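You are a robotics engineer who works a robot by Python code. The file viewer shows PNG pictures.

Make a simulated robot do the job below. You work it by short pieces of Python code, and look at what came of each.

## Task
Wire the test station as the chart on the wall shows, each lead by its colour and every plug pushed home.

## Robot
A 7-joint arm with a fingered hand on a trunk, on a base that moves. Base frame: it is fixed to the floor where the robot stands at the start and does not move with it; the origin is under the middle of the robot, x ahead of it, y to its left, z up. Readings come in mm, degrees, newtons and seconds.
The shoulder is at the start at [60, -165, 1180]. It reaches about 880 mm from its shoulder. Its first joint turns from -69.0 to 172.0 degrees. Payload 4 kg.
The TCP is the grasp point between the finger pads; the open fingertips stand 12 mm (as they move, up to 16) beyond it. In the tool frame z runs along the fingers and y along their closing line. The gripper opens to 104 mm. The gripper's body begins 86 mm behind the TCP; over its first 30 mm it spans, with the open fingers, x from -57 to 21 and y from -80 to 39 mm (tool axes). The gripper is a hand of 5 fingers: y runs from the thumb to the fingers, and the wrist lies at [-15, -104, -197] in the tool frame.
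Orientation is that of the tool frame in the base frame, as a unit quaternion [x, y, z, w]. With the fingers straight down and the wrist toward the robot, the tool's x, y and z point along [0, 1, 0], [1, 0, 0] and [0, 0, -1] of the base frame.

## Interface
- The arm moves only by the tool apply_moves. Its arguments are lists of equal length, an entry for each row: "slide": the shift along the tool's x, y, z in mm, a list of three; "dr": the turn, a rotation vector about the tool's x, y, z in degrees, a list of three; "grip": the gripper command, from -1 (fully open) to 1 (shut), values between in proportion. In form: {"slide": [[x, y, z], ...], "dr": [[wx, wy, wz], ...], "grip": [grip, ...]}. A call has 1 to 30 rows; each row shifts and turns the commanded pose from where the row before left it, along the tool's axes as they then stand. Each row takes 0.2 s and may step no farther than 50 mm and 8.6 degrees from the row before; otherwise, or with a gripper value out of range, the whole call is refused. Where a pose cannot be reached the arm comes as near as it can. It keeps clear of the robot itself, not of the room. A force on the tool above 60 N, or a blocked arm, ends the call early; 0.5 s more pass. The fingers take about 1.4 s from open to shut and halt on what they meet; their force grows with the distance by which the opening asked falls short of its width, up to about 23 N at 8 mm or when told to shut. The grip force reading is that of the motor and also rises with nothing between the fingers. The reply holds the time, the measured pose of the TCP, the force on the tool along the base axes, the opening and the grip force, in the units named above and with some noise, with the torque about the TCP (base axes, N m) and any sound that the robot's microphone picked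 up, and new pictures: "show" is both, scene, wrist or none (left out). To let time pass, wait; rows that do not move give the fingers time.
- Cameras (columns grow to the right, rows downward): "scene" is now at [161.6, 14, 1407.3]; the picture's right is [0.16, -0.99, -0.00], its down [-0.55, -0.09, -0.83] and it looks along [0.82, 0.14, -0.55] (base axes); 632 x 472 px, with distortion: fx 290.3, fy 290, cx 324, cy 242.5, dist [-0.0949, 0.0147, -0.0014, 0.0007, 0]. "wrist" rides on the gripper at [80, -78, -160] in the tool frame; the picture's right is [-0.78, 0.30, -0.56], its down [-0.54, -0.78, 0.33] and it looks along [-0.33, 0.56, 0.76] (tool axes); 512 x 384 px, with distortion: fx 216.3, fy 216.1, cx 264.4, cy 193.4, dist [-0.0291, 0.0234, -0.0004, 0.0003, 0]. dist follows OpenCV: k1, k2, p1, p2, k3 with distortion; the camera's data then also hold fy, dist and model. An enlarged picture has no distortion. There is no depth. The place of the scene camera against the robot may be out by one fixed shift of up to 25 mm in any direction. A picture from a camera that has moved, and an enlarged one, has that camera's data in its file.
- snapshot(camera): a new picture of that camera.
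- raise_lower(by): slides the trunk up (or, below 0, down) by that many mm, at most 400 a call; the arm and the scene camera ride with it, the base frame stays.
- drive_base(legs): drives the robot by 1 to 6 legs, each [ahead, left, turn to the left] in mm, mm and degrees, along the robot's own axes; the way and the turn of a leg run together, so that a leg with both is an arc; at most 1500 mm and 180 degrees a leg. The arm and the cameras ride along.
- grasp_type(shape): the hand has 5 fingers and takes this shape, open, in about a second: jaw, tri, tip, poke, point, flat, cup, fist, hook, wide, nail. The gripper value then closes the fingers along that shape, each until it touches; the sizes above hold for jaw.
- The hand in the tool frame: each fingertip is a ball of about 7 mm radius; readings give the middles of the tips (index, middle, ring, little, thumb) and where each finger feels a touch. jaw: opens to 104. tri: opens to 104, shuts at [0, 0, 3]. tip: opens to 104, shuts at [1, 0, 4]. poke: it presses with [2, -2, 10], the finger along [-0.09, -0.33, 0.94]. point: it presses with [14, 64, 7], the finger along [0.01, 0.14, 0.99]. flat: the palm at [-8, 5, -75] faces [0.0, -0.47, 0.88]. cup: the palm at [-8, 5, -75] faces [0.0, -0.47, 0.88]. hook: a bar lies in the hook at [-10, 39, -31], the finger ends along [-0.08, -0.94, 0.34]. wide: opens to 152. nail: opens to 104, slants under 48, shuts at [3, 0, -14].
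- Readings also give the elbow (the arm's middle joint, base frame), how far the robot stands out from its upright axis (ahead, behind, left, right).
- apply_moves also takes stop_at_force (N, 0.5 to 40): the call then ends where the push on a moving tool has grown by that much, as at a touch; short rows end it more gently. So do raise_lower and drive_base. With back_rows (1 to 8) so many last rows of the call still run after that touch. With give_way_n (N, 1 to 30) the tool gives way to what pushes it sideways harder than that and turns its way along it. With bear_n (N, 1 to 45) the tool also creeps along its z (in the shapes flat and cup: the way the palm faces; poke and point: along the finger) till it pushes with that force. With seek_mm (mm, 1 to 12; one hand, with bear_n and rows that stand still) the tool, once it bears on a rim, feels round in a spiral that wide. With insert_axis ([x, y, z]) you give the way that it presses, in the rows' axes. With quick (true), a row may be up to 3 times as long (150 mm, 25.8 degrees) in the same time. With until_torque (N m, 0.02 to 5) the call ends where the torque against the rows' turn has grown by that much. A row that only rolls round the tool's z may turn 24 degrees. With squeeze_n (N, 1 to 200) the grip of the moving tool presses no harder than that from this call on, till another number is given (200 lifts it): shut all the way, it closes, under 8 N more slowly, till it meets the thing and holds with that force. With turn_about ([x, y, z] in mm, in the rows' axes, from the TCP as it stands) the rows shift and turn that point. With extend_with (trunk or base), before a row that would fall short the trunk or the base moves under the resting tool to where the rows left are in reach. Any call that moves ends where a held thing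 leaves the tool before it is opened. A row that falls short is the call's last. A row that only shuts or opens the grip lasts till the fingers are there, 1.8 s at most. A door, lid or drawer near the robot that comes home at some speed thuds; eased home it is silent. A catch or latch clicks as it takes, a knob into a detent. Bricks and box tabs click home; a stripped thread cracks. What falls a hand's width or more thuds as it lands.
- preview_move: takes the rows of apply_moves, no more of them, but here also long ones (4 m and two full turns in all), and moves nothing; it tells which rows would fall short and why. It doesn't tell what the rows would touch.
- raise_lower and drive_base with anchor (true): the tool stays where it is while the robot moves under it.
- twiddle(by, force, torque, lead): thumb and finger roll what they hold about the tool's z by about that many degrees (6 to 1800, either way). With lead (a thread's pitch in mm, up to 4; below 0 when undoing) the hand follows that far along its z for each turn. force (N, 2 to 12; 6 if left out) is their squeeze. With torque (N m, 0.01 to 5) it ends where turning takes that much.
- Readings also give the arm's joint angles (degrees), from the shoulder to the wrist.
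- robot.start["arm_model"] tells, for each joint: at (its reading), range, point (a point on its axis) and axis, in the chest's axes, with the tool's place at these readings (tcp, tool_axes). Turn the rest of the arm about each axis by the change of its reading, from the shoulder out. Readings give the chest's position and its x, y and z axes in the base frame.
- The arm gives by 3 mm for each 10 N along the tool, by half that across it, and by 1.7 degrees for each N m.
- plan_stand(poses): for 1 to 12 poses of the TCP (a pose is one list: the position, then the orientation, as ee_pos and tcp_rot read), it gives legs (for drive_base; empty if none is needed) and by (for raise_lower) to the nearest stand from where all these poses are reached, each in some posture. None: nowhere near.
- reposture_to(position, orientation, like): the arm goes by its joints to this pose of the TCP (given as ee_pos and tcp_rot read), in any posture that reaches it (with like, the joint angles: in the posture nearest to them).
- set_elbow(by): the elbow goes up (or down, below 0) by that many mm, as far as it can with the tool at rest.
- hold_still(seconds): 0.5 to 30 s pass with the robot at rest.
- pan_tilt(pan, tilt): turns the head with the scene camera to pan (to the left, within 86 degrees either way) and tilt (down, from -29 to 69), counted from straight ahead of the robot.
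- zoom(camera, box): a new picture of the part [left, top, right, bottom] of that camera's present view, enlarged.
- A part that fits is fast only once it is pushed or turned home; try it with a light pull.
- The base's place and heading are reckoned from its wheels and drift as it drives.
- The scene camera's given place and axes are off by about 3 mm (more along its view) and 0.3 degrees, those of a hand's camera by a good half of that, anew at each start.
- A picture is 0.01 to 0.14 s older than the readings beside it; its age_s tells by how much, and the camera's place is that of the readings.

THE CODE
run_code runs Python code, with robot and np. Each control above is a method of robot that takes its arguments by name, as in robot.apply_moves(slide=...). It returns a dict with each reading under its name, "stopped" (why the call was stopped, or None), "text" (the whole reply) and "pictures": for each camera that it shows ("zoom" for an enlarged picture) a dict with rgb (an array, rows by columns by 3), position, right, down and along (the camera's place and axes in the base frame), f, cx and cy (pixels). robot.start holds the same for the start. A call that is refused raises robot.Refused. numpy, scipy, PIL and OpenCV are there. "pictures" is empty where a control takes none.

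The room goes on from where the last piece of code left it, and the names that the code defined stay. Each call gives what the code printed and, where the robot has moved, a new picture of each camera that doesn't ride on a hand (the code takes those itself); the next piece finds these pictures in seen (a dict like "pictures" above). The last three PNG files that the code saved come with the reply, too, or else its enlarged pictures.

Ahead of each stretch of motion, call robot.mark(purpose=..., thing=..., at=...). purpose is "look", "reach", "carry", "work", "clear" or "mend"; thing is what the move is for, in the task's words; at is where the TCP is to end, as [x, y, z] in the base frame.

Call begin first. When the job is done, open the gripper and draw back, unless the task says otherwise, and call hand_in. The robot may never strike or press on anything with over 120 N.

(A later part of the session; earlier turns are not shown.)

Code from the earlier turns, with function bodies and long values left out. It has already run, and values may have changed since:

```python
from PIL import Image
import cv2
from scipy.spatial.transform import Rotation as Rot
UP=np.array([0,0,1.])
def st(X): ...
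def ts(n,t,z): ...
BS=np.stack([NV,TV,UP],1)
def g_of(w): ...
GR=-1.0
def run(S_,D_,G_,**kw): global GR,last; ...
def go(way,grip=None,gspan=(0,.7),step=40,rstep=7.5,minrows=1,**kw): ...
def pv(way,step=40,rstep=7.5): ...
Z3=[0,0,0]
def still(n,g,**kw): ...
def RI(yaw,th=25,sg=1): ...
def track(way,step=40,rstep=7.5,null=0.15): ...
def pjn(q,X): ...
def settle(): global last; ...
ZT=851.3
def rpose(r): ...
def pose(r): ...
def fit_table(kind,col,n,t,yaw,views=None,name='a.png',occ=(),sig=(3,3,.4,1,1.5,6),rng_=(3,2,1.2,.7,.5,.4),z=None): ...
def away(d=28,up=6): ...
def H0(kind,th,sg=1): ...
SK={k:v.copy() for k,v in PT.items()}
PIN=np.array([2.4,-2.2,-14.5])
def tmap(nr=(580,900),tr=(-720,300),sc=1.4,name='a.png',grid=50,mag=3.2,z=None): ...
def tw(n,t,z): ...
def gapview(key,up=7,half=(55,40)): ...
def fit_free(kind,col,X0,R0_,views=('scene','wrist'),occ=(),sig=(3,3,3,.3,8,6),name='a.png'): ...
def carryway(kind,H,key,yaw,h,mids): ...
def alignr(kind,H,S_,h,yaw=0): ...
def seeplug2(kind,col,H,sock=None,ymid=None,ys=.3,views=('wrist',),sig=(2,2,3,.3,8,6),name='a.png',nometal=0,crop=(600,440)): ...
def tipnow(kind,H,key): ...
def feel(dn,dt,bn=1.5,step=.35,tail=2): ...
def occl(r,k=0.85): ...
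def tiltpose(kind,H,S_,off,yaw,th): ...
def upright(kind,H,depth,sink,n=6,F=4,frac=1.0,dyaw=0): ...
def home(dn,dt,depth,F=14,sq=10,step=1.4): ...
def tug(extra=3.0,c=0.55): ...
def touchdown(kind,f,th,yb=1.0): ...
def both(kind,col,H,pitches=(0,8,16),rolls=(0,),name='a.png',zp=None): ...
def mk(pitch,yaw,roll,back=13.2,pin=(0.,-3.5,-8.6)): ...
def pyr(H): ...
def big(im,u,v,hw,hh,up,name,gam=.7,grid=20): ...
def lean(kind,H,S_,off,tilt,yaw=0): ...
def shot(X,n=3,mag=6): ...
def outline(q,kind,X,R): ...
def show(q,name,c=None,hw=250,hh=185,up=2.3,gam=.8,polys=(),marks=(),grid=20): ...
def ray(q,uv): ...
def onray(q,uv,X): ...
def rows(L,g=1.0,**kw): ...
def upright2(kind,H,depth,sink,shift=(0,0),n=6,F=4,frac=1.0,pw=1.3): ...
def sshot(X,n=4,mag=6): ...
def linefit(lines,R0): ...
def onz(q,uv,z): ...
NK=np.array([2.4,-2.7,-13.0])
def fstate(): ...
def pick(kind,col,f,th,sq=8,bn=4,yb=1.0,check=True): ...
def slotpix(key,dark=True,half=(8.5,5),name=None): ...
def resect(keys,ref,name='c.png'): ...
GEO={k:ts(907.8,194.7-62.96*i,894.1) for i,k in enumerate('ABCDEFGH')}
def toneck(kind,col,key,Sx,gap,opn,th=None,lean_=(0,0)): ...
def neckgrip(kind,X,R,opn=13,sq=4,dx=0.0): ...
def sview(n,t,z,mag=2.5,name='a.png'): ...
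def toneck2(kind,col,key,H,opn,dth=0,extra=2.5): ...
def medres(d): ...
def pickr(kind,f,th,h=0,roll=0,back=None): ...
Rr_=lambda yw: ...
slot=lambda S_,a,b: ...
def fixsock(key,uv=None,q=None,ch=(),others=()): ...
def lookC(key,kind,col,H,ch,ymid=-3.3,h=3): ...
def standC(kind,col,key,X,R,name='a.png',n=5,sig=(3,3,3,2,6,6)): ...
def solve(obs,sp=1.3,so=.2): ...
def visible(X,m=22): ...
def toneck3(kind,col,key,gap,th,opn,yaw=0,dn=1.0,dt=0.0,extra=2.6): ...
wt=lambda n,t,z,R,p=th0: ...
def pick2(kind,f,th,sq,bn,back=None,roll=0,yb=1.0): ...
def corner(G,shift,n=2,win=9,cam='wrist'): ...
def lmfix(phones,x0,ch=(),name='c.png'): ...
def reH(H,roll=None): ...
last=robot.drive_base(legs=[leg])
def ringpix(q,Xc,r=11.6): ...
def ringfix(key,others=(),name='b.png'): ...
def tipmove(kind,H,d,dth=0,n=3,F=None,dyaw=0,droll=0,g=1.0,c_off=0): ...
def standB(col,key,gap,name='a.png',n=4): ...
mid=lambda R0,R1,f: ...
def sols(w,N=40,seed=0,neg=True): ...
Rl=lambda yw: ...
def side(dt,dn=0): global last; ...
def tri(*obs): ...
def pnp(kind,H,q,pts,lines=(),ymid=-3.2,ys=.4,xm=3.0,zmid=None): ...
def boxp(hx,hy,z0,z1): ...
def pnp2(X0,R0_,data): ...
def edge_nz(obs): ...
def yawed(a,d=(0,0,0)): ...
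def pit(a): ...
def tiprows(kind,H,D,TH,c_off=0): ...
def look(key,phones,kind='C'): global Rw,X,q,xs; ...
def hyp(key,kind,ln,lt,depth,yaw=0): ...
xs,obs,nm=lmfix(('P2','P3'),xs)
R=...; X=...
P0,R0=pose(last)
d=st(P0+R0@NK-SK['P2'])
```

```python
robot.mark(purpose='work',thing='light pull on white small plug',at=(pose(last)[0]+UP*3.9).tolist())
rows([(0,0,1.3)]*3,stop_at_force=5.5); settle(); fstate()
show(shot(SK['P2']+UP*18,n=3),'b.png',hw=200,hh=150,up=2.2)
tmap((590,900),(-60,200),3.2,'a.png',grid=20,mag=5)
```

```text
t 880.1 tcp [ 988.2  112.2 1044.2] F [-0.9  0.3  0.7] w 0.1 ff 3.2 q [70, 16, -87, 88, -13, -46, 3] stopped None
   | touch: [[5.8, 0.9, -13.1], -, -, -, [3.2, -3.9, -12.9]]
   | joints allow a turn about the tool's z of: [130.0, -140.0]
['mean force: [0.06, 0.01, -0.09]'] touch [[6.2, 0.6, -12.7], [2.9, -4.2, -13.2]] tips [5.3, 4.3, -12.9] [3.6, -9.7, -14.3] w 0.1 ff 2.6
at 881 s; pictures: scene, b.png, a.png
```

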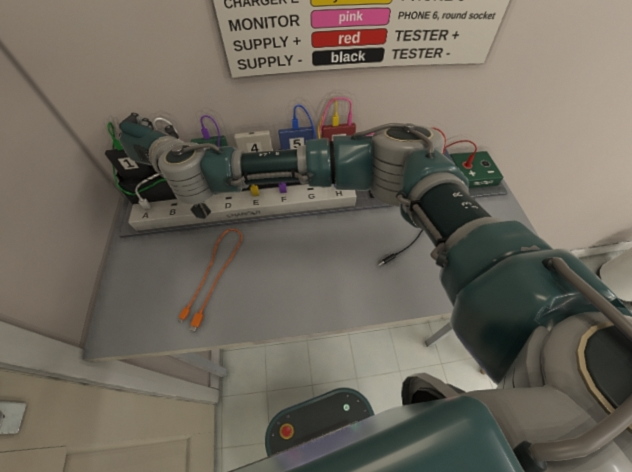

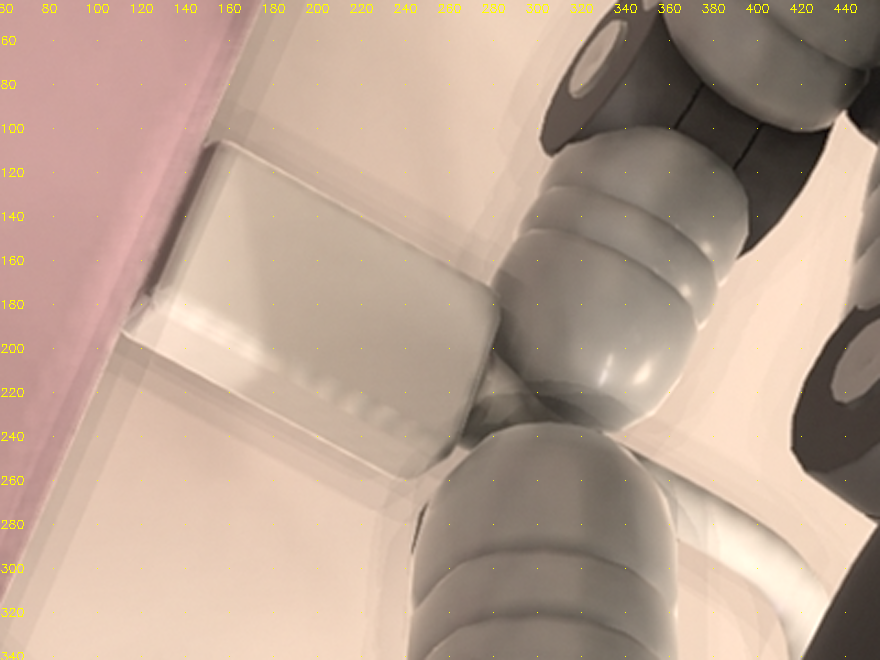

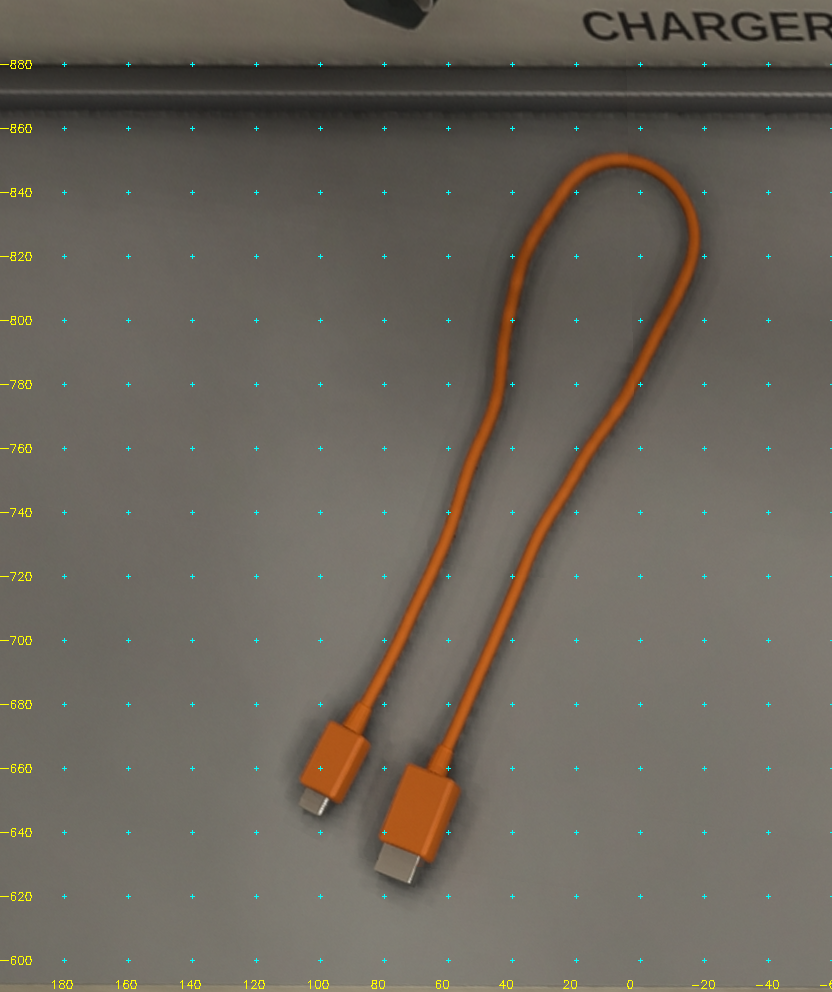

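```python
fA=fit_table('A','orange',635,73,159,name='a.png')
fC=fit_table('C','orange',652,100,156,name='b.png')
w=pickr('A',fA,22,30,0,16.5)
P,R=pose(last); a=away(34,8)
m=(ts(830,95,1040),mid(R,w[1],.3))
way=[a,m,(ts(690,75,950),mid(R,w[1],.85)),w]
pv(way); track(way)
```

```text
fit d [ 1.2 -0.1 -0.2 -0.3  1.3 -1. ] n 188 med 0.39 px
orange A [633.9  73.5 855. ] yaw 158.0 pitch -1.3 roll -0.3
fit d [-0.1 -0.6 -0.1  0.3  0.1 -3.3] n 155 med 0.25 px
orange C [652.3 100.5 854.5] yaw 152.7 pitch -0.1 roll 0.3
16 rows: every row is in reach
fingertips at the last pose, as now bent (base frame): [[602.0, 255.0, 890.0], [628.0, 244.0, 923.0], [647.0, 240.0, 924.0], [659.0, 237.0, 924.0], [603.0, 239.0, 891.0]]
0 [ 988.  112. 1044.] [ 69.  16. -85.  88. -13. -46.   2.] e0 0 wr [ 795.    7. 1086.] el [ 738. -308. 1105.]
3 [ 898.  106. 1050.] [ 66.  17. -80. 105.  -0. -63.  -2.] e0 0 wr [ 715.    5. 1128.] el [ 732. -313. 1091.]
6 [ 818.   93. 1037.] [ 64.  16. -73. 115.  17. -77.   3.] e0 0 wr [ 671.   -7. 1173.] el [ 727. -308. 1079.]
9 [ 761.   85. 1013.] [ 62.  17. -69. 118.  33. -81.  15.] e0 0 wr [ 669.  -20. 1188.] el [ 724. -314. 1072.]
12 [710.  78. 970.] [ 57.  20. -68. 118.  47. -75.  25.] e0 0 wr [ 684.  -37. 1160.] el [ 711. -338. 1053.]
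15 [656.  71. 893.] [ 46.  24. -70. 114.  54. -63.  28.] e0 0 wr [ 689.  -56. 1073.] el [ 673. -369. 1008.]
16 [647.  71. 874.] [ 44.  25. -70. 113.  55. -60.  27.] e0 0 wr [ 689.  -59. 1051.] el [ 664. -374.  999.]
at 881 s; pictures: scene, a.png, b.png
```

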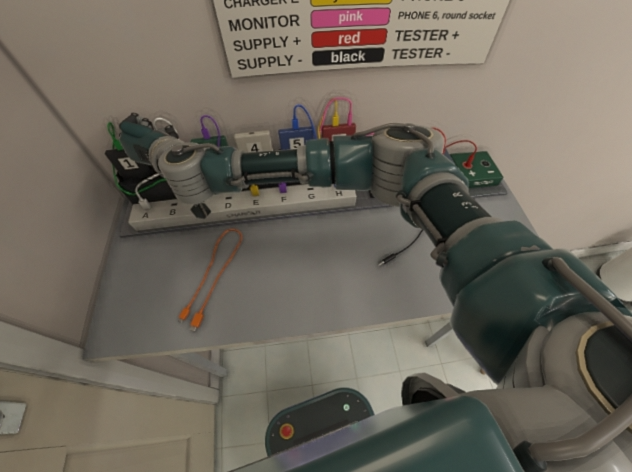

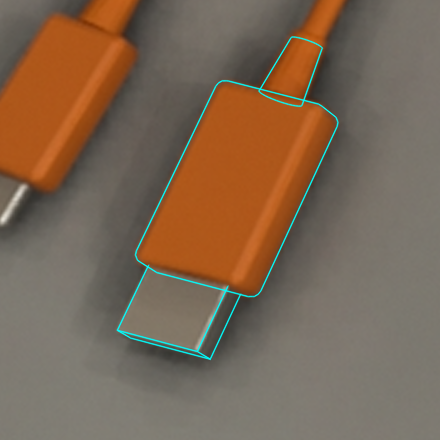

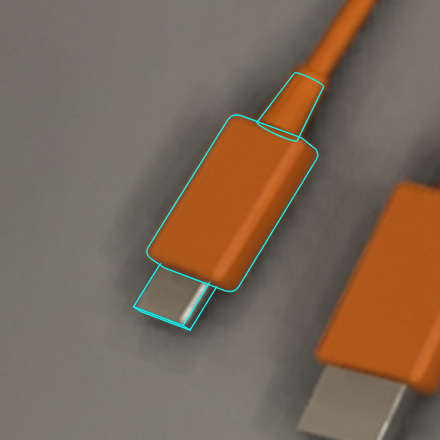

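```python
robot.mark(purpose='clear',thing='white small plug',at=a[0].tolist())
still(2,g_of(19))
robot.mark(purpose='reach',thing='orange lead big plug',at=w[0].tolist())
go(way,grip=g_of(20.5),gspan=(.3,.7)); settle()
fA=fit_table('A','orange',*fA,views=['wrist'],occ=occl(last),name='a.png')
fC=fit_table('C','orange',*fC,views=['wrist'],occ=occl(last),name='b.png')
sview(930,60,950,2.2,'c.png')
```

```text
t 882.0 tcp [ 988.   112.4 1044.7] F [-0.2  0.4 -0.4] w 19.6 ff 0.0 q [70, 16, -87, 88, -13, -46, 3] stopped None
   | mean force: [-0.04, 0.0, -0.34]
   | joints allow a turn about the tool's z of: [130.0, -140.0]
t 885.7 tcp [646.1  73.3 875.3] F [ 0.7 -0.7  0.4] w 20.4 ff 0.0 q [38, 22, -64, 112, 52, -64, 23] stopped None
   | joints allow a turn about the tool's z of: [140.0, -190.0]
   rows 16 err [-1.   2.7  1.1] [ 0.2 -0.  -0. ]
fit d [ 1.  -0.2  0.  -0.9  0.8  0.2] n 107 med 0.25 px
orange A [633.1  74.1 855.2] yaw 158.2 pitch -0.8 roll -0.9
fit d [ 0.9 -0.2  0.2  0.3  0.9 -0.6] n 93 med 0.31 px
orange C [651.6 101.1 854.7] yaw 152.1 pitch -0.9 roll 0.3
at 886 s; pictures: scene, a.png, b.png, c.png
```

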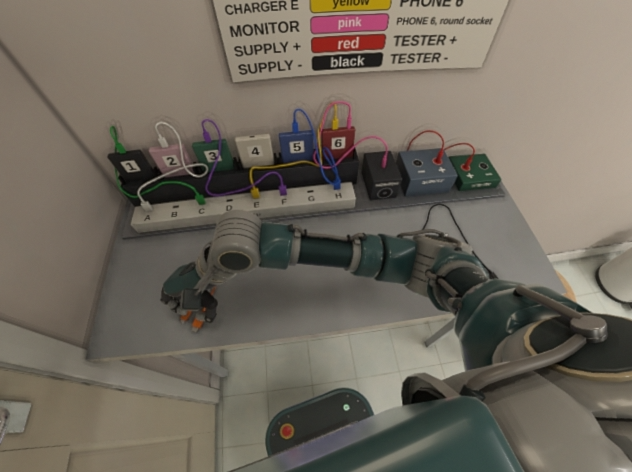

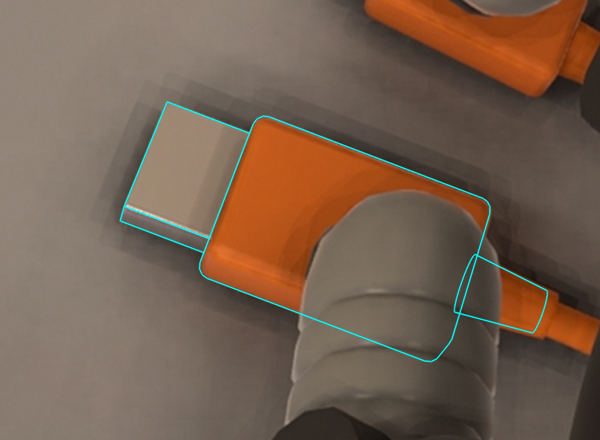

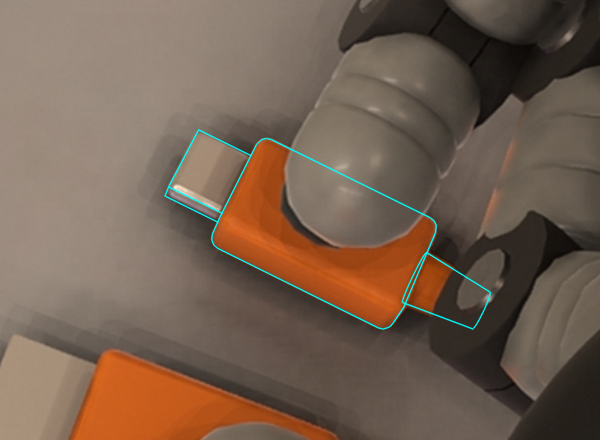

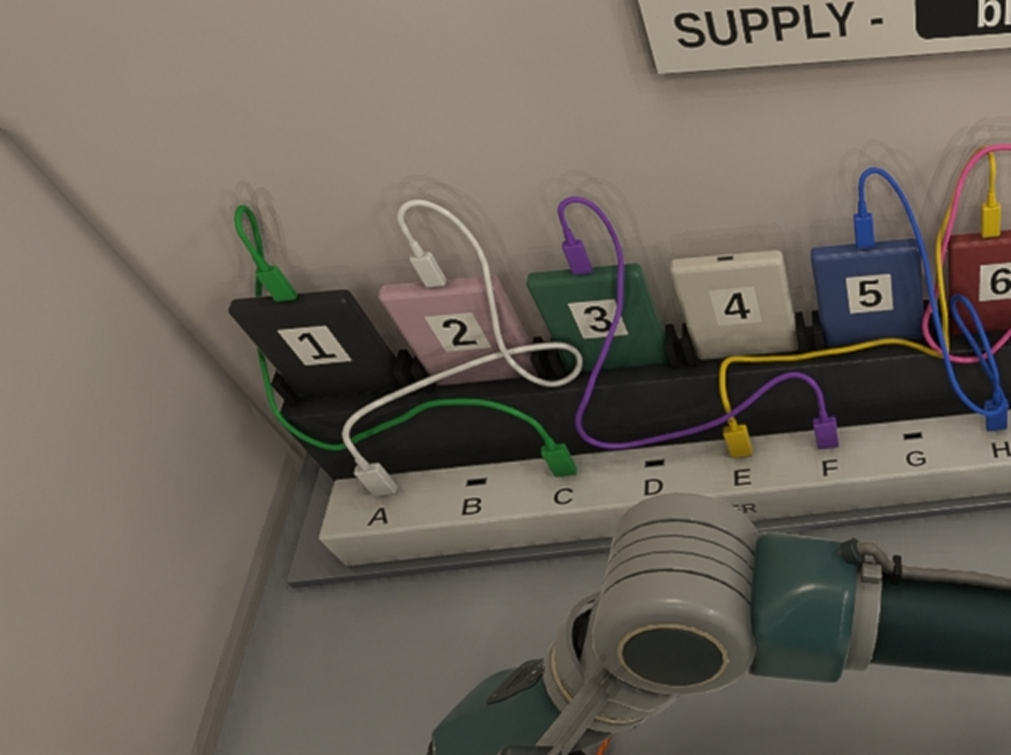

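```python
robot.mark(purpose='reach',thing='orange lead big plug',at=pickr('A',fA,22,0,0,16.5)[0].tolist())
w=pickr('A',fA,22,12,0,16.5); w=(w[0]+w[1][:,1]*(-.3),w[1])
go([w],step=12); settle()
P0,R0=pose(last)
fA2=fit_table('A','orange',*fA,views=['wrist'],occ=occl(last),name='a.png')
a_=np.array([np.cos(np.radians(fA2[2])),np.sin(np.radians(fA2[2]))]); pp=ts(*(np.array(fA2[:2])-a_*16.5),ZT+7.3+12)
print('pinch point in tool',R0.T@(pp-P0),PIN); fstate()
show(shot(pp,n=2,mag=4),'b.png',grid=0)
```

```text
t 886.9 tcp [646.5  70.1 856.5] F [0.2 0.8 0.2] w 20.4 ff 0.1 q [36, 23, -65, 110, 52, -62, 21] stopped None
   | joints allow a turn about the tool's z of: [80.0, -190.0]
   rows 2 err [ 0.4 -0.8  0.2] [ 0.1 -0.2 -0.1]
fit d [-0.5  1.   0.4 -1.   1.7 -0.6] n 136 med 0.33 px
orange A [633.2  73.  855.6] yaw 157.6 pitch -1.7 roll -1.0
pinch point in tool [  2.   -2.4 -14.1] [  2.4  -2.2 -14.5]
['mean force: [0.2, 0.05, 0.18]'] touch [] tips [3.3, 16.6, -13.2] [2.9, -18.3, -14.7] w 20.4 ff 0.1
at 887 s; pictures: scene, a.png, b.png
```

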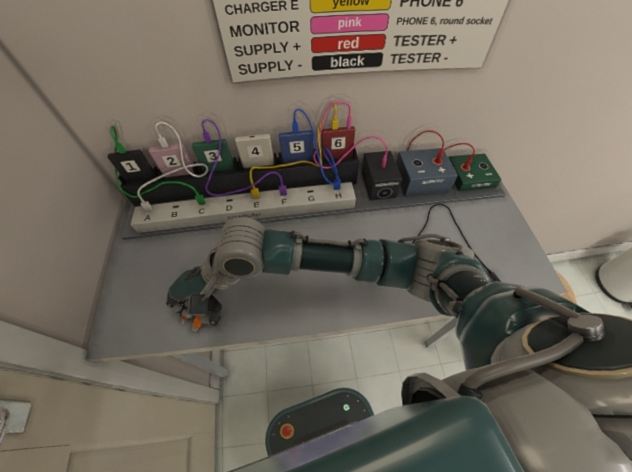

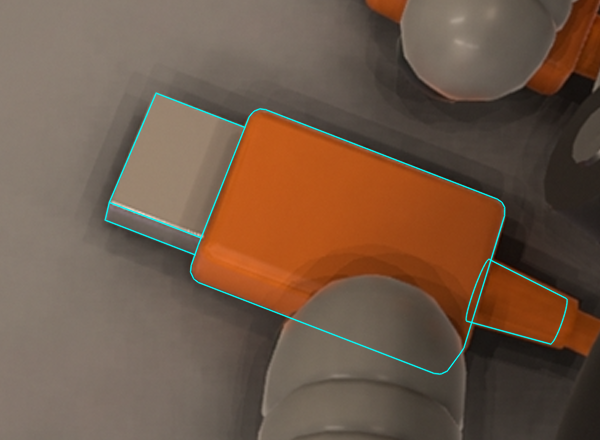

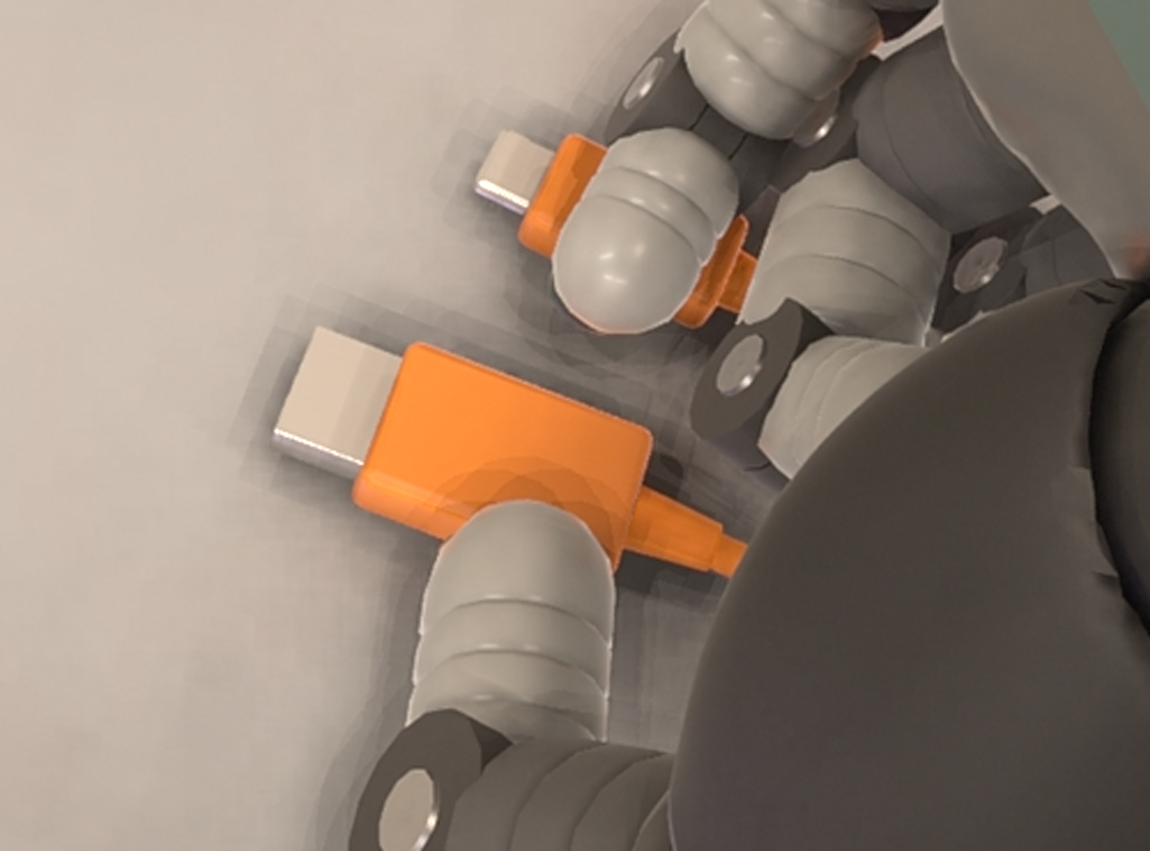

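```python
Rr=rpose(last)[1]; ysh=st(Rr[:,1])*(-.3)
rows([(ysh[0],ysh[1],-5.5)]+[(0,0,-1.6)]*7,g=GR,stop_at_force=2.2)
t=last.get('touch'); print('touch after descent',t,'pin',st(pose(last)[0]+pose(last)[1]@PIN))
if t and any(x is not None and (abs(x[1])>24 or x[2]<-25) for x in t): print('!! finger rests on something')
else:
    R=rpose(last)[1]; still(3,1.0,squeeze_n=7,bear_n=2.5,insert_axis=(R.T@-UP).tolist()); fstate()
show(shot(pose(last)[0]+pose(last)[1]@PIN,n=2,mag=4),'b.png',grid=0)
```

```text
t 889.0 tcp [647.   70.5 848.2] F [ 0.2 -0.6  1.5] w 20.5 ff 0.1 q [36, 23, -66, 110, 51, -61, 20] stopped stopped in row 5: the force on the tool changed by as much as was asked; the commanded pose now lies on the row's line, as far along as the tool got
   | touch: [[-0.7, 26.1, -8.6], -, -, -, -]
   | joints allow a turn about the tool's z of: [80.0, -190.0]
   | stopped in row 5: the force on the tool changed by as much as was asked; the commanded pose now lies on the row's line, as far along as the tool got
touch after descent [[-0.7, 26.1, -8.6], None, None, None, None] pin [649.1  67.3 862.6]
!! finger rests on something
at 889 s; pictures: scene, b.png
```

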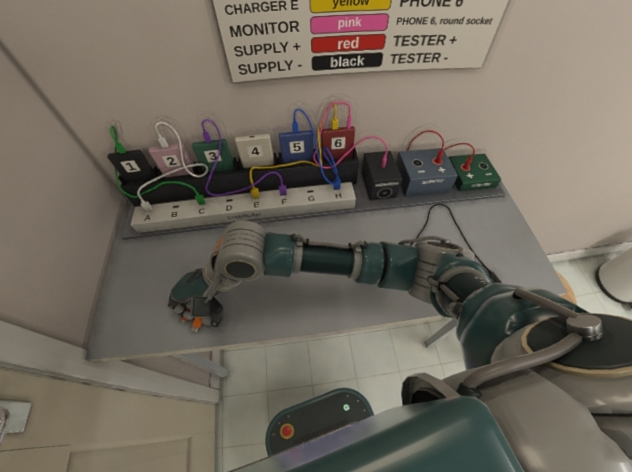

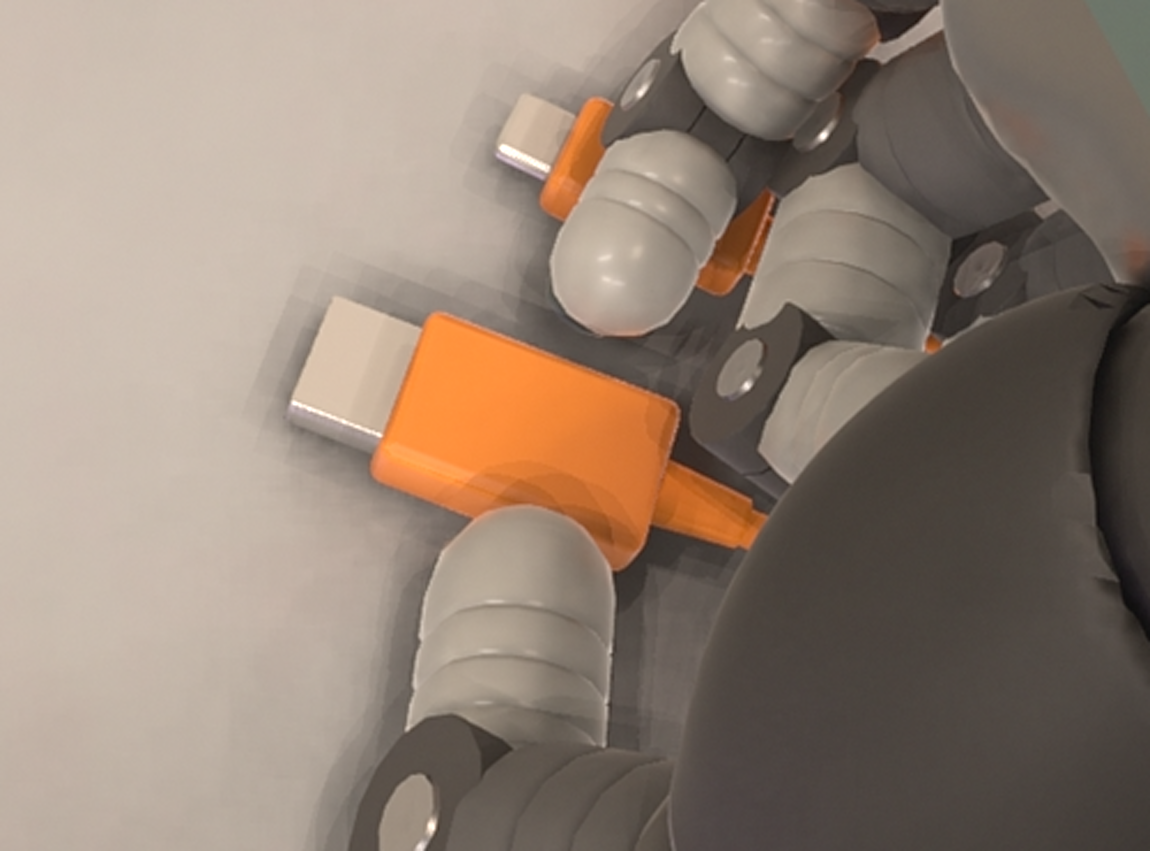

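```python
Rr=rpose(last)[1]; ey=st(Rr[:,1]); ey[2]=0; ey/=np.linalg.norm(ey)
robot.mark(purpose='mend',thing='slide orange big plug clear of the small one',at=(pose(last)[0]-BS@ey*16-UP*3).tolist())
rows([-ey*1.5+[0,0,1.0],-ey*3.5,-ey*4+[0,0,-1.0],-ey*4+[0,0,-1.1],-ey*3+[0,0,-.9]],g=GR,stop_at_force=3); settle(); fstate()
P0,R0=pose(last)
n_,t_=np.array(fA2[:2])-ey[:2]*12.5
fA3=fit_table('A','orange',n_,t_,fA2[2],views=['wrist'],occ=occl(last),name='a.png',rng_=(5,3,2,1.2,.7,.5,.4),sig=(4,4,.4,1,1.5,12))
a_=np.array([np.cos(np.radians(fA3[2])),np.sin(np.radians(fA3[2]))]); pp=ts(*(np.array(fA3[:2])-a_*16.5),ZT+7.3)
print('pinch point in tool',R0.T@(pp-P0),PIN)
show(shot(pp,n=2,mag=4),'b.png',grid=0)
```

```text
t 890.5 tcp [640.5  54.6 845. ] F [-0.3 -0.3 -1.3] w 20.5 ff 0.0 q [34, 25, -65, 112, 51, -60, 20] stopped None
   | joints allow a turn about the tool's z of: [80.0, -190.0]
['mean force: [-0.34, 0.09, -0.04]'] touch [] tips [3.6, 18.6, -13.4] [2.9, -18.3, -14.7] w 20.5 ff 0.1
fit d [-2.6  2.3 -0.5 -0.2 -0.5  3.6] n 137 med 0.37 px
orange A [630.   58.4 854.7] yaw 161.2 pitch 0.5 roll -0.2
pinch point in tool [  0.1   0.5 -14.7] [  2.4  -2.2 -14.5]
at 891 s; pictures: scene, a.png, b.png
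```

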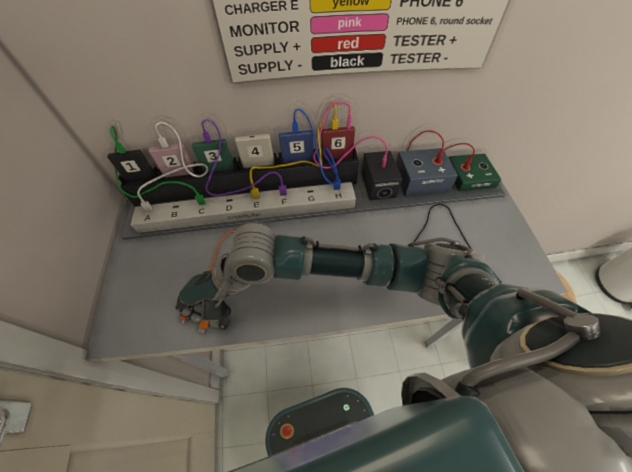

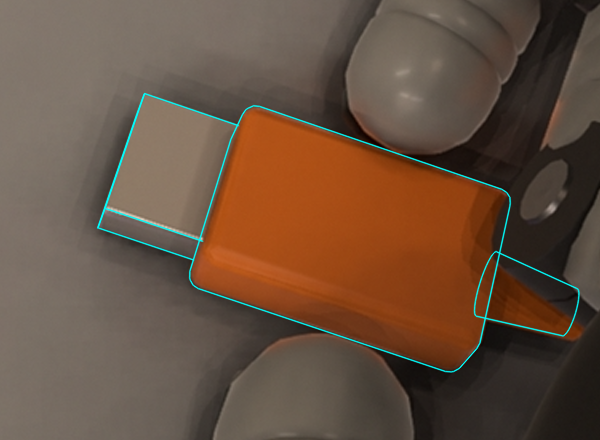

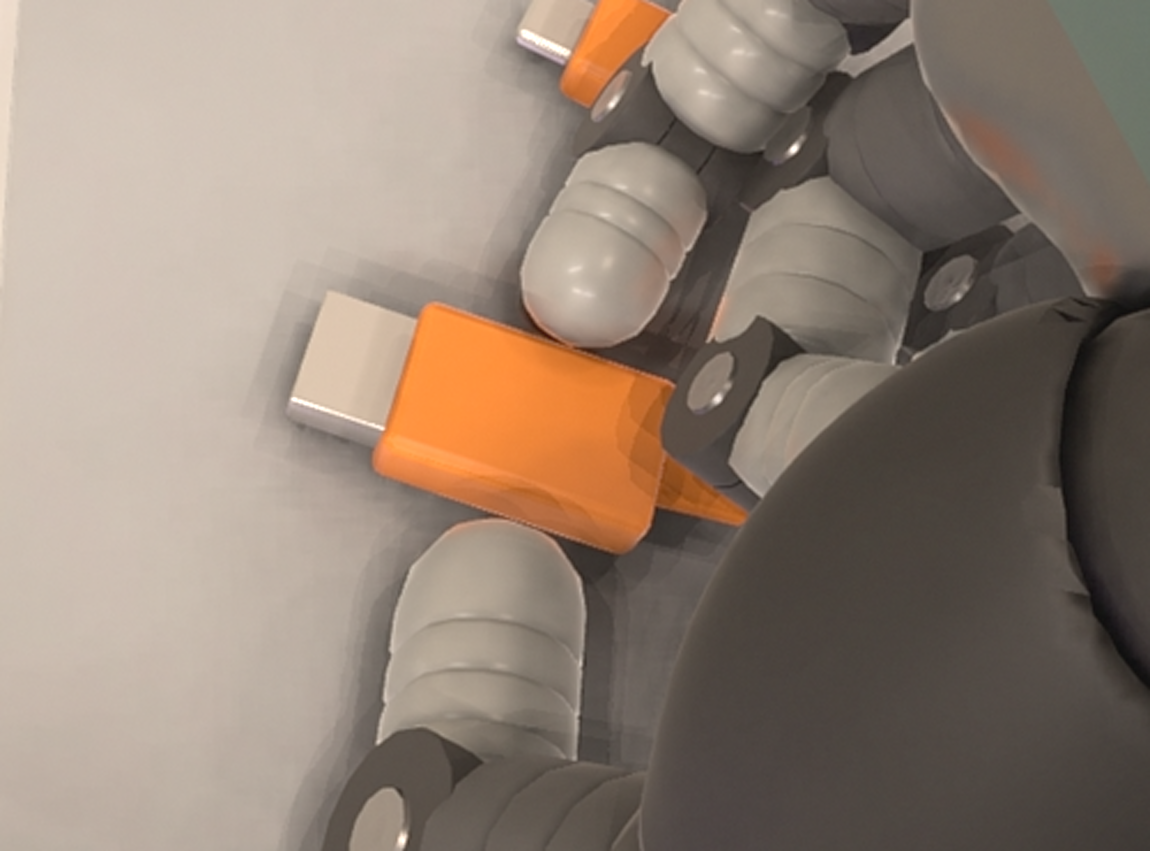

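```python
robot.mark(purpose='reach',thing='orange lead big plug',at=pickr('A',fA3,22,0,0,16.5)[0].tolist())
w=pickr('A',fA3,22,1.0,0,16.5); w=(w[0]+w[1][:,1]*(-2.0),w[1])
P0,R0=pose(last); Pr,Rr=rpose(last)
dP=R0.T@(w[0]-P0); dR=np.degrees(Rot.from_matrix(R0.T@w[1]).as_rotvec()); print(dP,dR)
R1=Rr@Rot.from_rotvec(np.radians(dR)).as_matrix()
run([dP]+[R1.T@(-UP*1.2)]*4,[dR]+[Z3]*4,[GR]*5,stop_at_force=2.2)
t=last.get('touch'); print('touch after descent',t,'pin',st(pose(last)[0]+pose(last)[1]@PIN))
if t and any(x is not None and (abs(x[1])>26 or x[2]<-25) for x in t): print('!! finger rests on something')
else:
    R=rpose(last)[1]; still(3,1.0,squeeze_n=7,bear_n=2.5,insert_axis=(R.T@-UP).tolist()); fstate()
show(shot(pose(last)[0]+pose(last)[1]@PIN,n=2,mag=4),'b.png',grid=0)
```

```text
[-1.9  0.5 -1.1] [ 1.3  0.1 -3. ]
t 892.9 tcp [641.8  55.9 843.2] F [1.  0.2 1.4] w 20.4 ff 0.0 q [36, 25, -66, 110, 56, -60, 15] stopped stopped in row 5: the force on the tool changed by as much as was asked; the commanded pose now lies on the row's line, as far along as the tool got
   | touch: [[-2.1, 19.2, -8.1], -, -, -, -]
   | joints allow a turn about the tool's z of: [80.0, -180.0]
   | stopped in row 5: the force on the tool changed by as much as was asked; the commanded pose now lies on the row's line, as far along as the tool got
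touch after descent [[-2.1, 19.2, -8.1], None, None, None, None] pin [644.2  52.8 857.5]
t 894.5 tcp [641.5  56.  843.1] F [-0.5  1.   4. ] w 11.9 ff 6.4 q [36, 25, -66, 110, 56, -60, 15] stopped None
   | mean force: [0.05, 0.4, 2.59]
   | touch: [[0.7, 9.4, -9.8], -, -, -, [2.2, -8.9, -12.5]]
   | joints allow a turn about the tool's z of: [80.0, -180.0]
['mean force: [0.05, 0.4, 2.59]'] touch [[0.7, 9.4, -9.8], [2.2, -8.9, -12.5]] tips [2.7, 12.6, -13.8] [2.7, -14.0, -14.8] w 11.9 ff 6.4
at 894 s; pictures: scene, b.png
```

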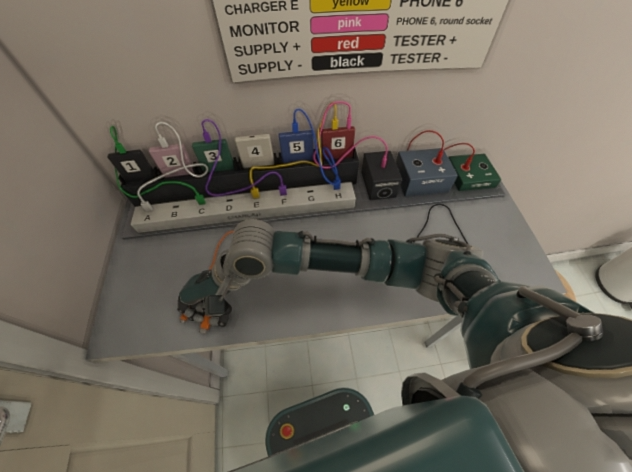

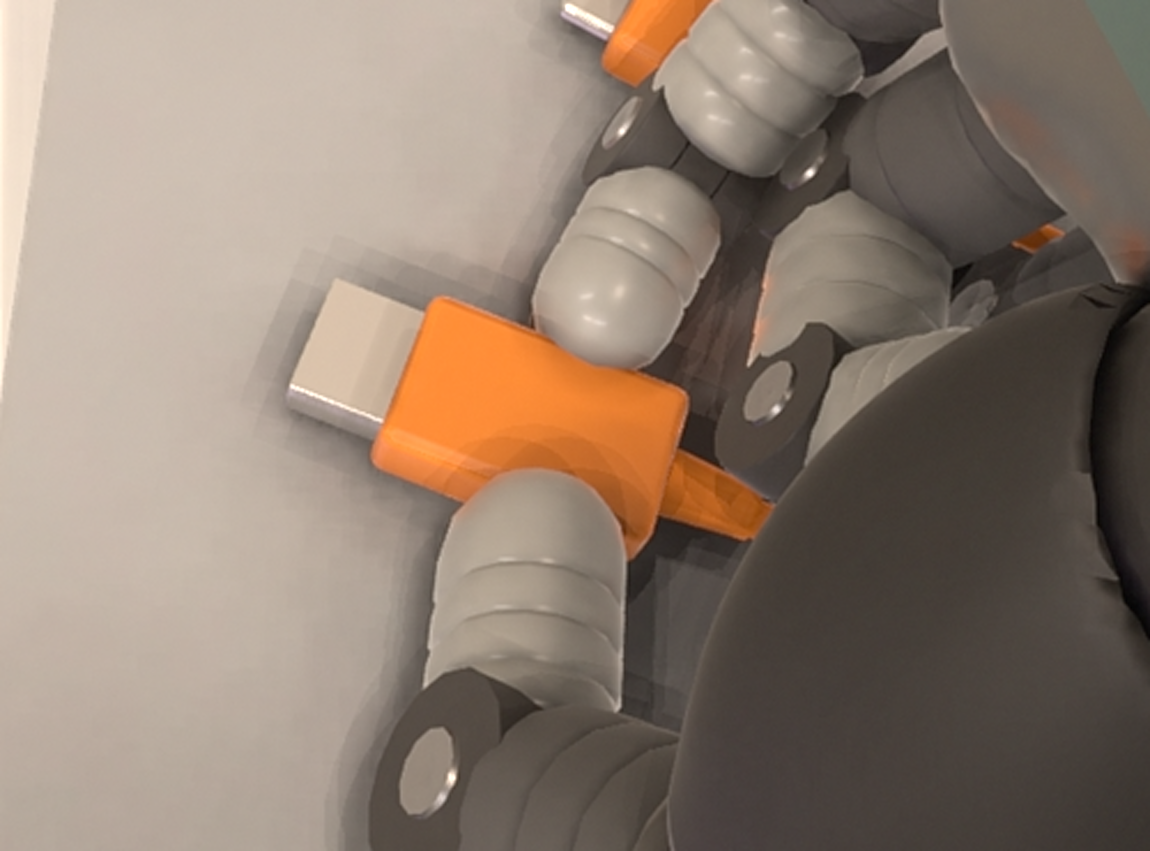

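```python
robot.mark(purpose='carry',thing='orange lead big plug to charger D',at=(SK['D']+UP*30).tolist())
rows([(0,0,5),(0,0,8),(0,0,8),(0,0,10)]); settle(); fstate()
H=seeplug2('A','orange',H0('A',22),ymid=-3.2,ys=.2); print(H[0],pyr(H))
print(st(SK['D']),st(GEO['D']),st(xs))
```

```text
t 895.8 tcp [641.4  55.  872.2] F [ 0.7 -1.   0.3] w 11.8 ff 3.3 q [38, 25, -64, 113, 57, -63, 18] stopped None
   | touch: [[2.6, 8.1, -12.3], -, -, -, [2.9, -8.6, -13.5]]
   | joints allow a turn about the tool's z of: [140.0, -190.0]
['mean force: [-0.27, -0.32, -0.32]'] touch [[2.3, 8.7, -12.2], [2.5, -8.0, -13.5]] tips [4.1, 13.5, -12.9] [2.7, -14.0, -14.8] w 11.8 ff 3.0
fit d [ 0.1 -0.3 -0.8  0.1 -0.4  0. ] n 127 med 0.35 px
in tool [16.7 -3.1 -5.7] at pinch [  2.4  -3.2 -11.6] axis [53.   0.  21.9] tip in tool [24.9 -3.1 -2.3] | tip [619.5  59.1 885.2] axis n,t deg [-54.3  18.2] 
[16.7 -3.1 -5.7] [22.4  0.   0.1]
[908.2   6.1 894.3] [911.9   3.9 894.1] [-1.2 -1.1 -0.6]
at 896 s; pictures: scene, a.png
```

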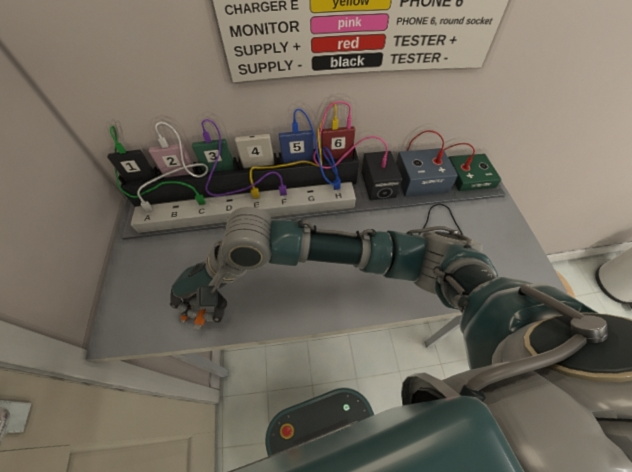

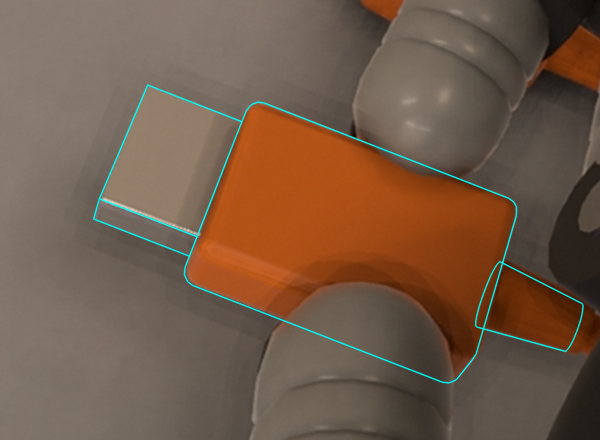

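```python
SK['D']=GEO['D']+ts(-.7,-1,0)
P,R=pose(last); Rf=RI(0,34)
way=[(ts(672,22,915),mid(R,Rf,.3)),(ts(735,-25,945),mid(R,Rf,.7)),(ts(815,-38,950),Rf)]
pv(way); track(way)
go(way,step=22,rstep=6); settle(); fstate()
H=seeplug2('A','orange',H,ymid=-3.2,ys=.2); print(H[0],pyr(H))
sview(850,0,920,2.6,'b.png'); show(shot(pose(last)[0]+ts(30,20,-20),n=1,mag=1.6),'c.png',grid=0)
```

```text
11 rows: every row is in reach
fingertips at the last pose, as now bent (base frame): [[778.0, 199.0, 954.0], [756.0, 177.0, 987.0], [760.0, 176.0, 1005.0], [762.0, 174.0, 1017.0], [784.0, 173.0, 956.0]]
0 [642.  55. 874.] [ 38.  25. -65. 113.  58. -63.  18.] e0 0 wr [ 692.  -72. 1051.] el [ 641. -382.  988.]
3 [667.  26. 911.] [ 46.  29. -69. 124.  45. -69.  19.] e0 0 wr [ 661.  -88. 1103.] el [ 666. -398. 1021.]
6 [710. -12. 939.] [ 51.  35. -74. 132.  29. -71.  13.] e0 0 wr [ 634. -118. 1121.] el [ 675. -428. 1051.]
9 [777. -34. 949.] [ 50.  41. -78. 131.  10. -64.   2.] e0 0 wr [ 642. -138. 1094.] el [ 666. -456. 1060.]
11 [815. -38. 950.] [ 49.  42. -78. 127.   2. -58.  -3.] e0 0 wr [ 660. -143. 1073.] el [ 659. -463. 1057.]
t 899.4 tcp [815.5 -39.4 949. ] F [0.9 0.1 0.2] w 11.9 ff 3.4 q [48, 41, -77, 128, 2, -59, -4] stopped None
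   | touch: [[3.2, 8.5, -13.3], -, -, -, [2.8, -7.6, -13.9]]
   | joints allow a turn about the tool's z of: [150.0, -230.0]
   rows 14 err [ 0.3 -1.3 -1. ] [-0.2  0.1 -0.2]
['mean force: [-0.13, -0.36, -0.1]'] touch [[3.4, 8.3, -13.1], [3.2, -8.1, -13.9]] tips [4.4, 13.1, -14.2] [2.7, -14.0, -14.8] w 11.9 ff 3.0
fit d [ 0.3 -0.2 -1.1 -0.1  3.3 -0.5] n 142 med 0.38 px
in tool [17.4 -3.3 -6.6] at pinch [  3.3  -3.2 -11.5] axis [54.1 -0.5 18.8] tip in tool [25.8 -3.4 -3.7] | tip [797.5 -42.7 929.6] axis n,t deg [-14.9  -0.6] 
[17.4 -3.3 -6.6] [19.2 -0.5 -0. ]
at 900 s; pictures: scene, a.png, b.png, c.png
```

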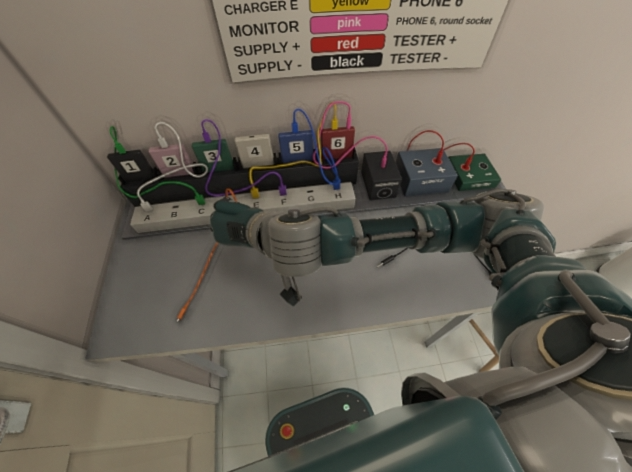

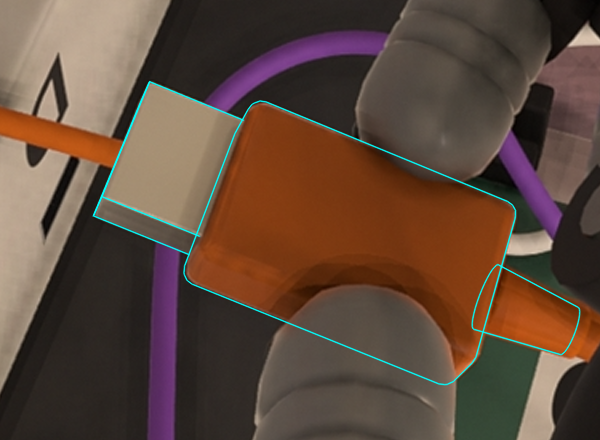

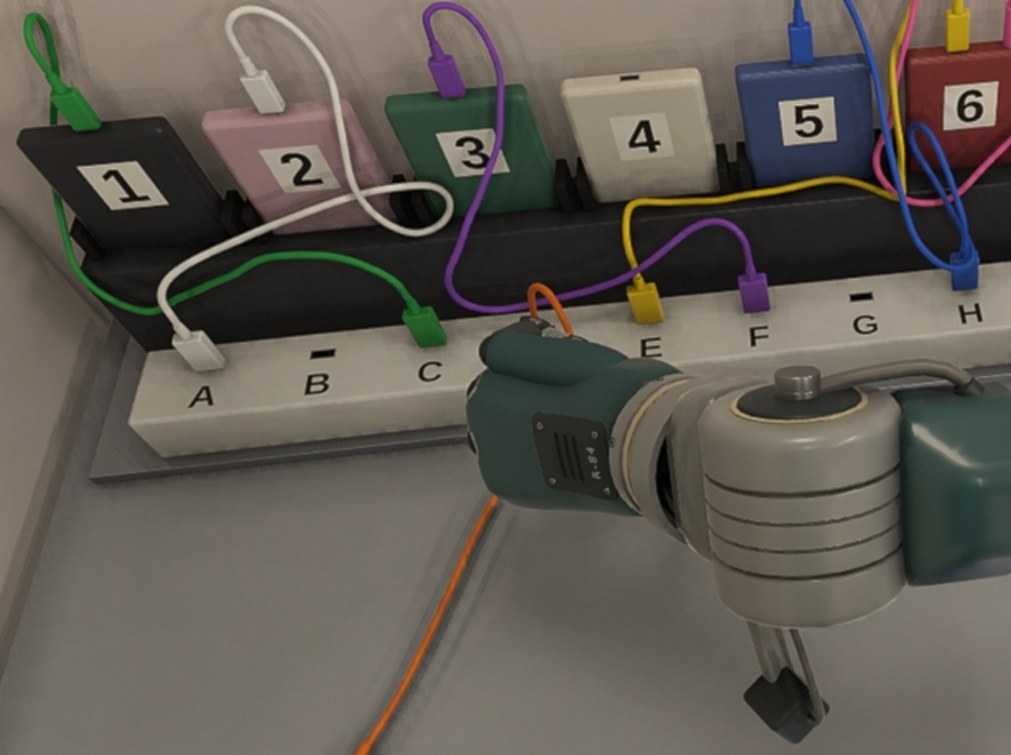

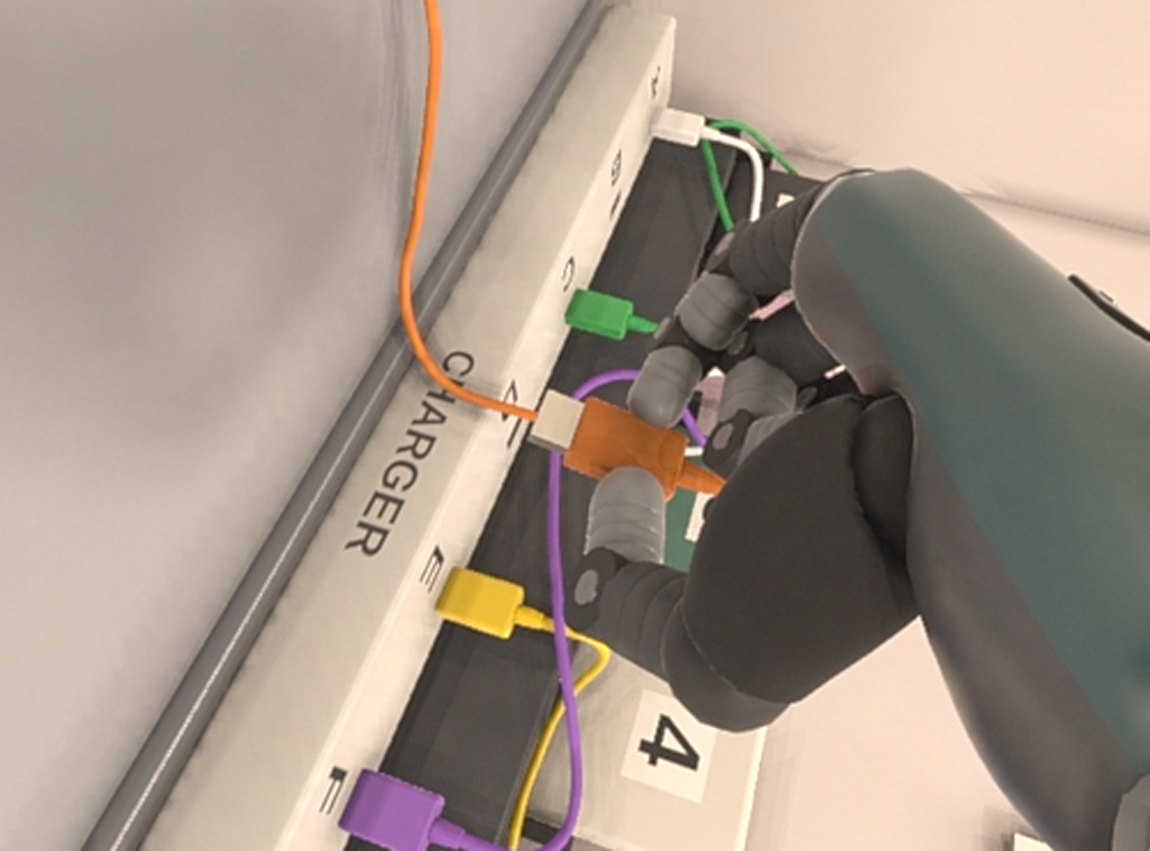

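```python
qs=sshot(ts(905,0,915),n=2,mag=4); qw=shot(ts(890,0,905),n=2,mag=2.6)
def cmask(q,col):
    im=np.asarray(q['rgb'],np.float32); r,g,b=im[...,0],im[...,1],im[...,2]
    if col=='purple': return (b>g*1.45)&(r>g*1.2)&(b>r*.9)&(b>40)
    if col=='orange': return (r>g*1.6)&(g>b*1.5)&(r>50)
def carve(col,nr,tr,zr,qa,qb,s=1.5):
    N,T,Z=np.meshgrid(np.arange(*nr,s),np.arange(*tr,s),np.arange(*zr,s),indexing='ij'); Pn=np.stack([N,T,Z],-1).reshape(-1,3); Pb=Pn@BS.T; ok=np.ones(len(Pb),bool)
    for q_ in (qa,qb):
        m=cmask(q_,col); uv=np.round(pjn(q_,Pb)).astype(int); i=(uv[:,0]>=0)&(uv[:,0]<m.shape[1])&(uv[:,1]>=0)&(uv[:,1]<m.shape[0]); v=np.zeros(len(Pb),bool); v[i]=m[uv[i,1],uv[i,0]]; ok&=v
    return Pn[ok]
Pp=carve('purple',(860,955),(-60,60),(890,970),qs,qw)
for t in range(-60,60,8):
    s_=Pp[(Pp[:,1]>=t)&(Pp[:,1]<t+3)]
    if len(s_): print(t,s_.min(0),s_.max(0))
Image.fromarray(np.hstack([cv2.resize(np.asarray(qs['rgb']).astype(np.uint8),(632,472)),cv2.resize(np.asarray(qw['rgb']).astype(np.uint8),(632,472))])).save('a.png')
```

```text
-60 [908.  -60.  933.5] [914.  -58.5 936.5]
-52 [905. -51. 929.] [915.5 -49.5 933.5]
-44 [906.5 -43.5 924.5] [915.5 -42.  929. ]
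-36 [908.  -36.  921.5] [917.  -34.5 926. ]
-28 [909.5 -27.  918.5] [918.5 -25.5 921.5]
-20 [909.5 -19.5 915.5] [920. -18. 920.]
-12 [912.5 -12.  912.5] [921.5 -10.5 917. ]
-4 [864.5  -3.  909.5] [921.5  -1.5 966.5]
4 [867.5   4.5 957.5] [873.5   6.  960.5]
28 [906.5  28.5 906.5] [932.  30. 965.]
36 [902.  36. 908.] [924.5  37.5 954.5]
44 [912.5  45.  914. ] [927.5  46.5 930.5]
52 [930.5  52.5 906.5] [954.5  54.  923. ]
at 900 s; pictures: a.png
```

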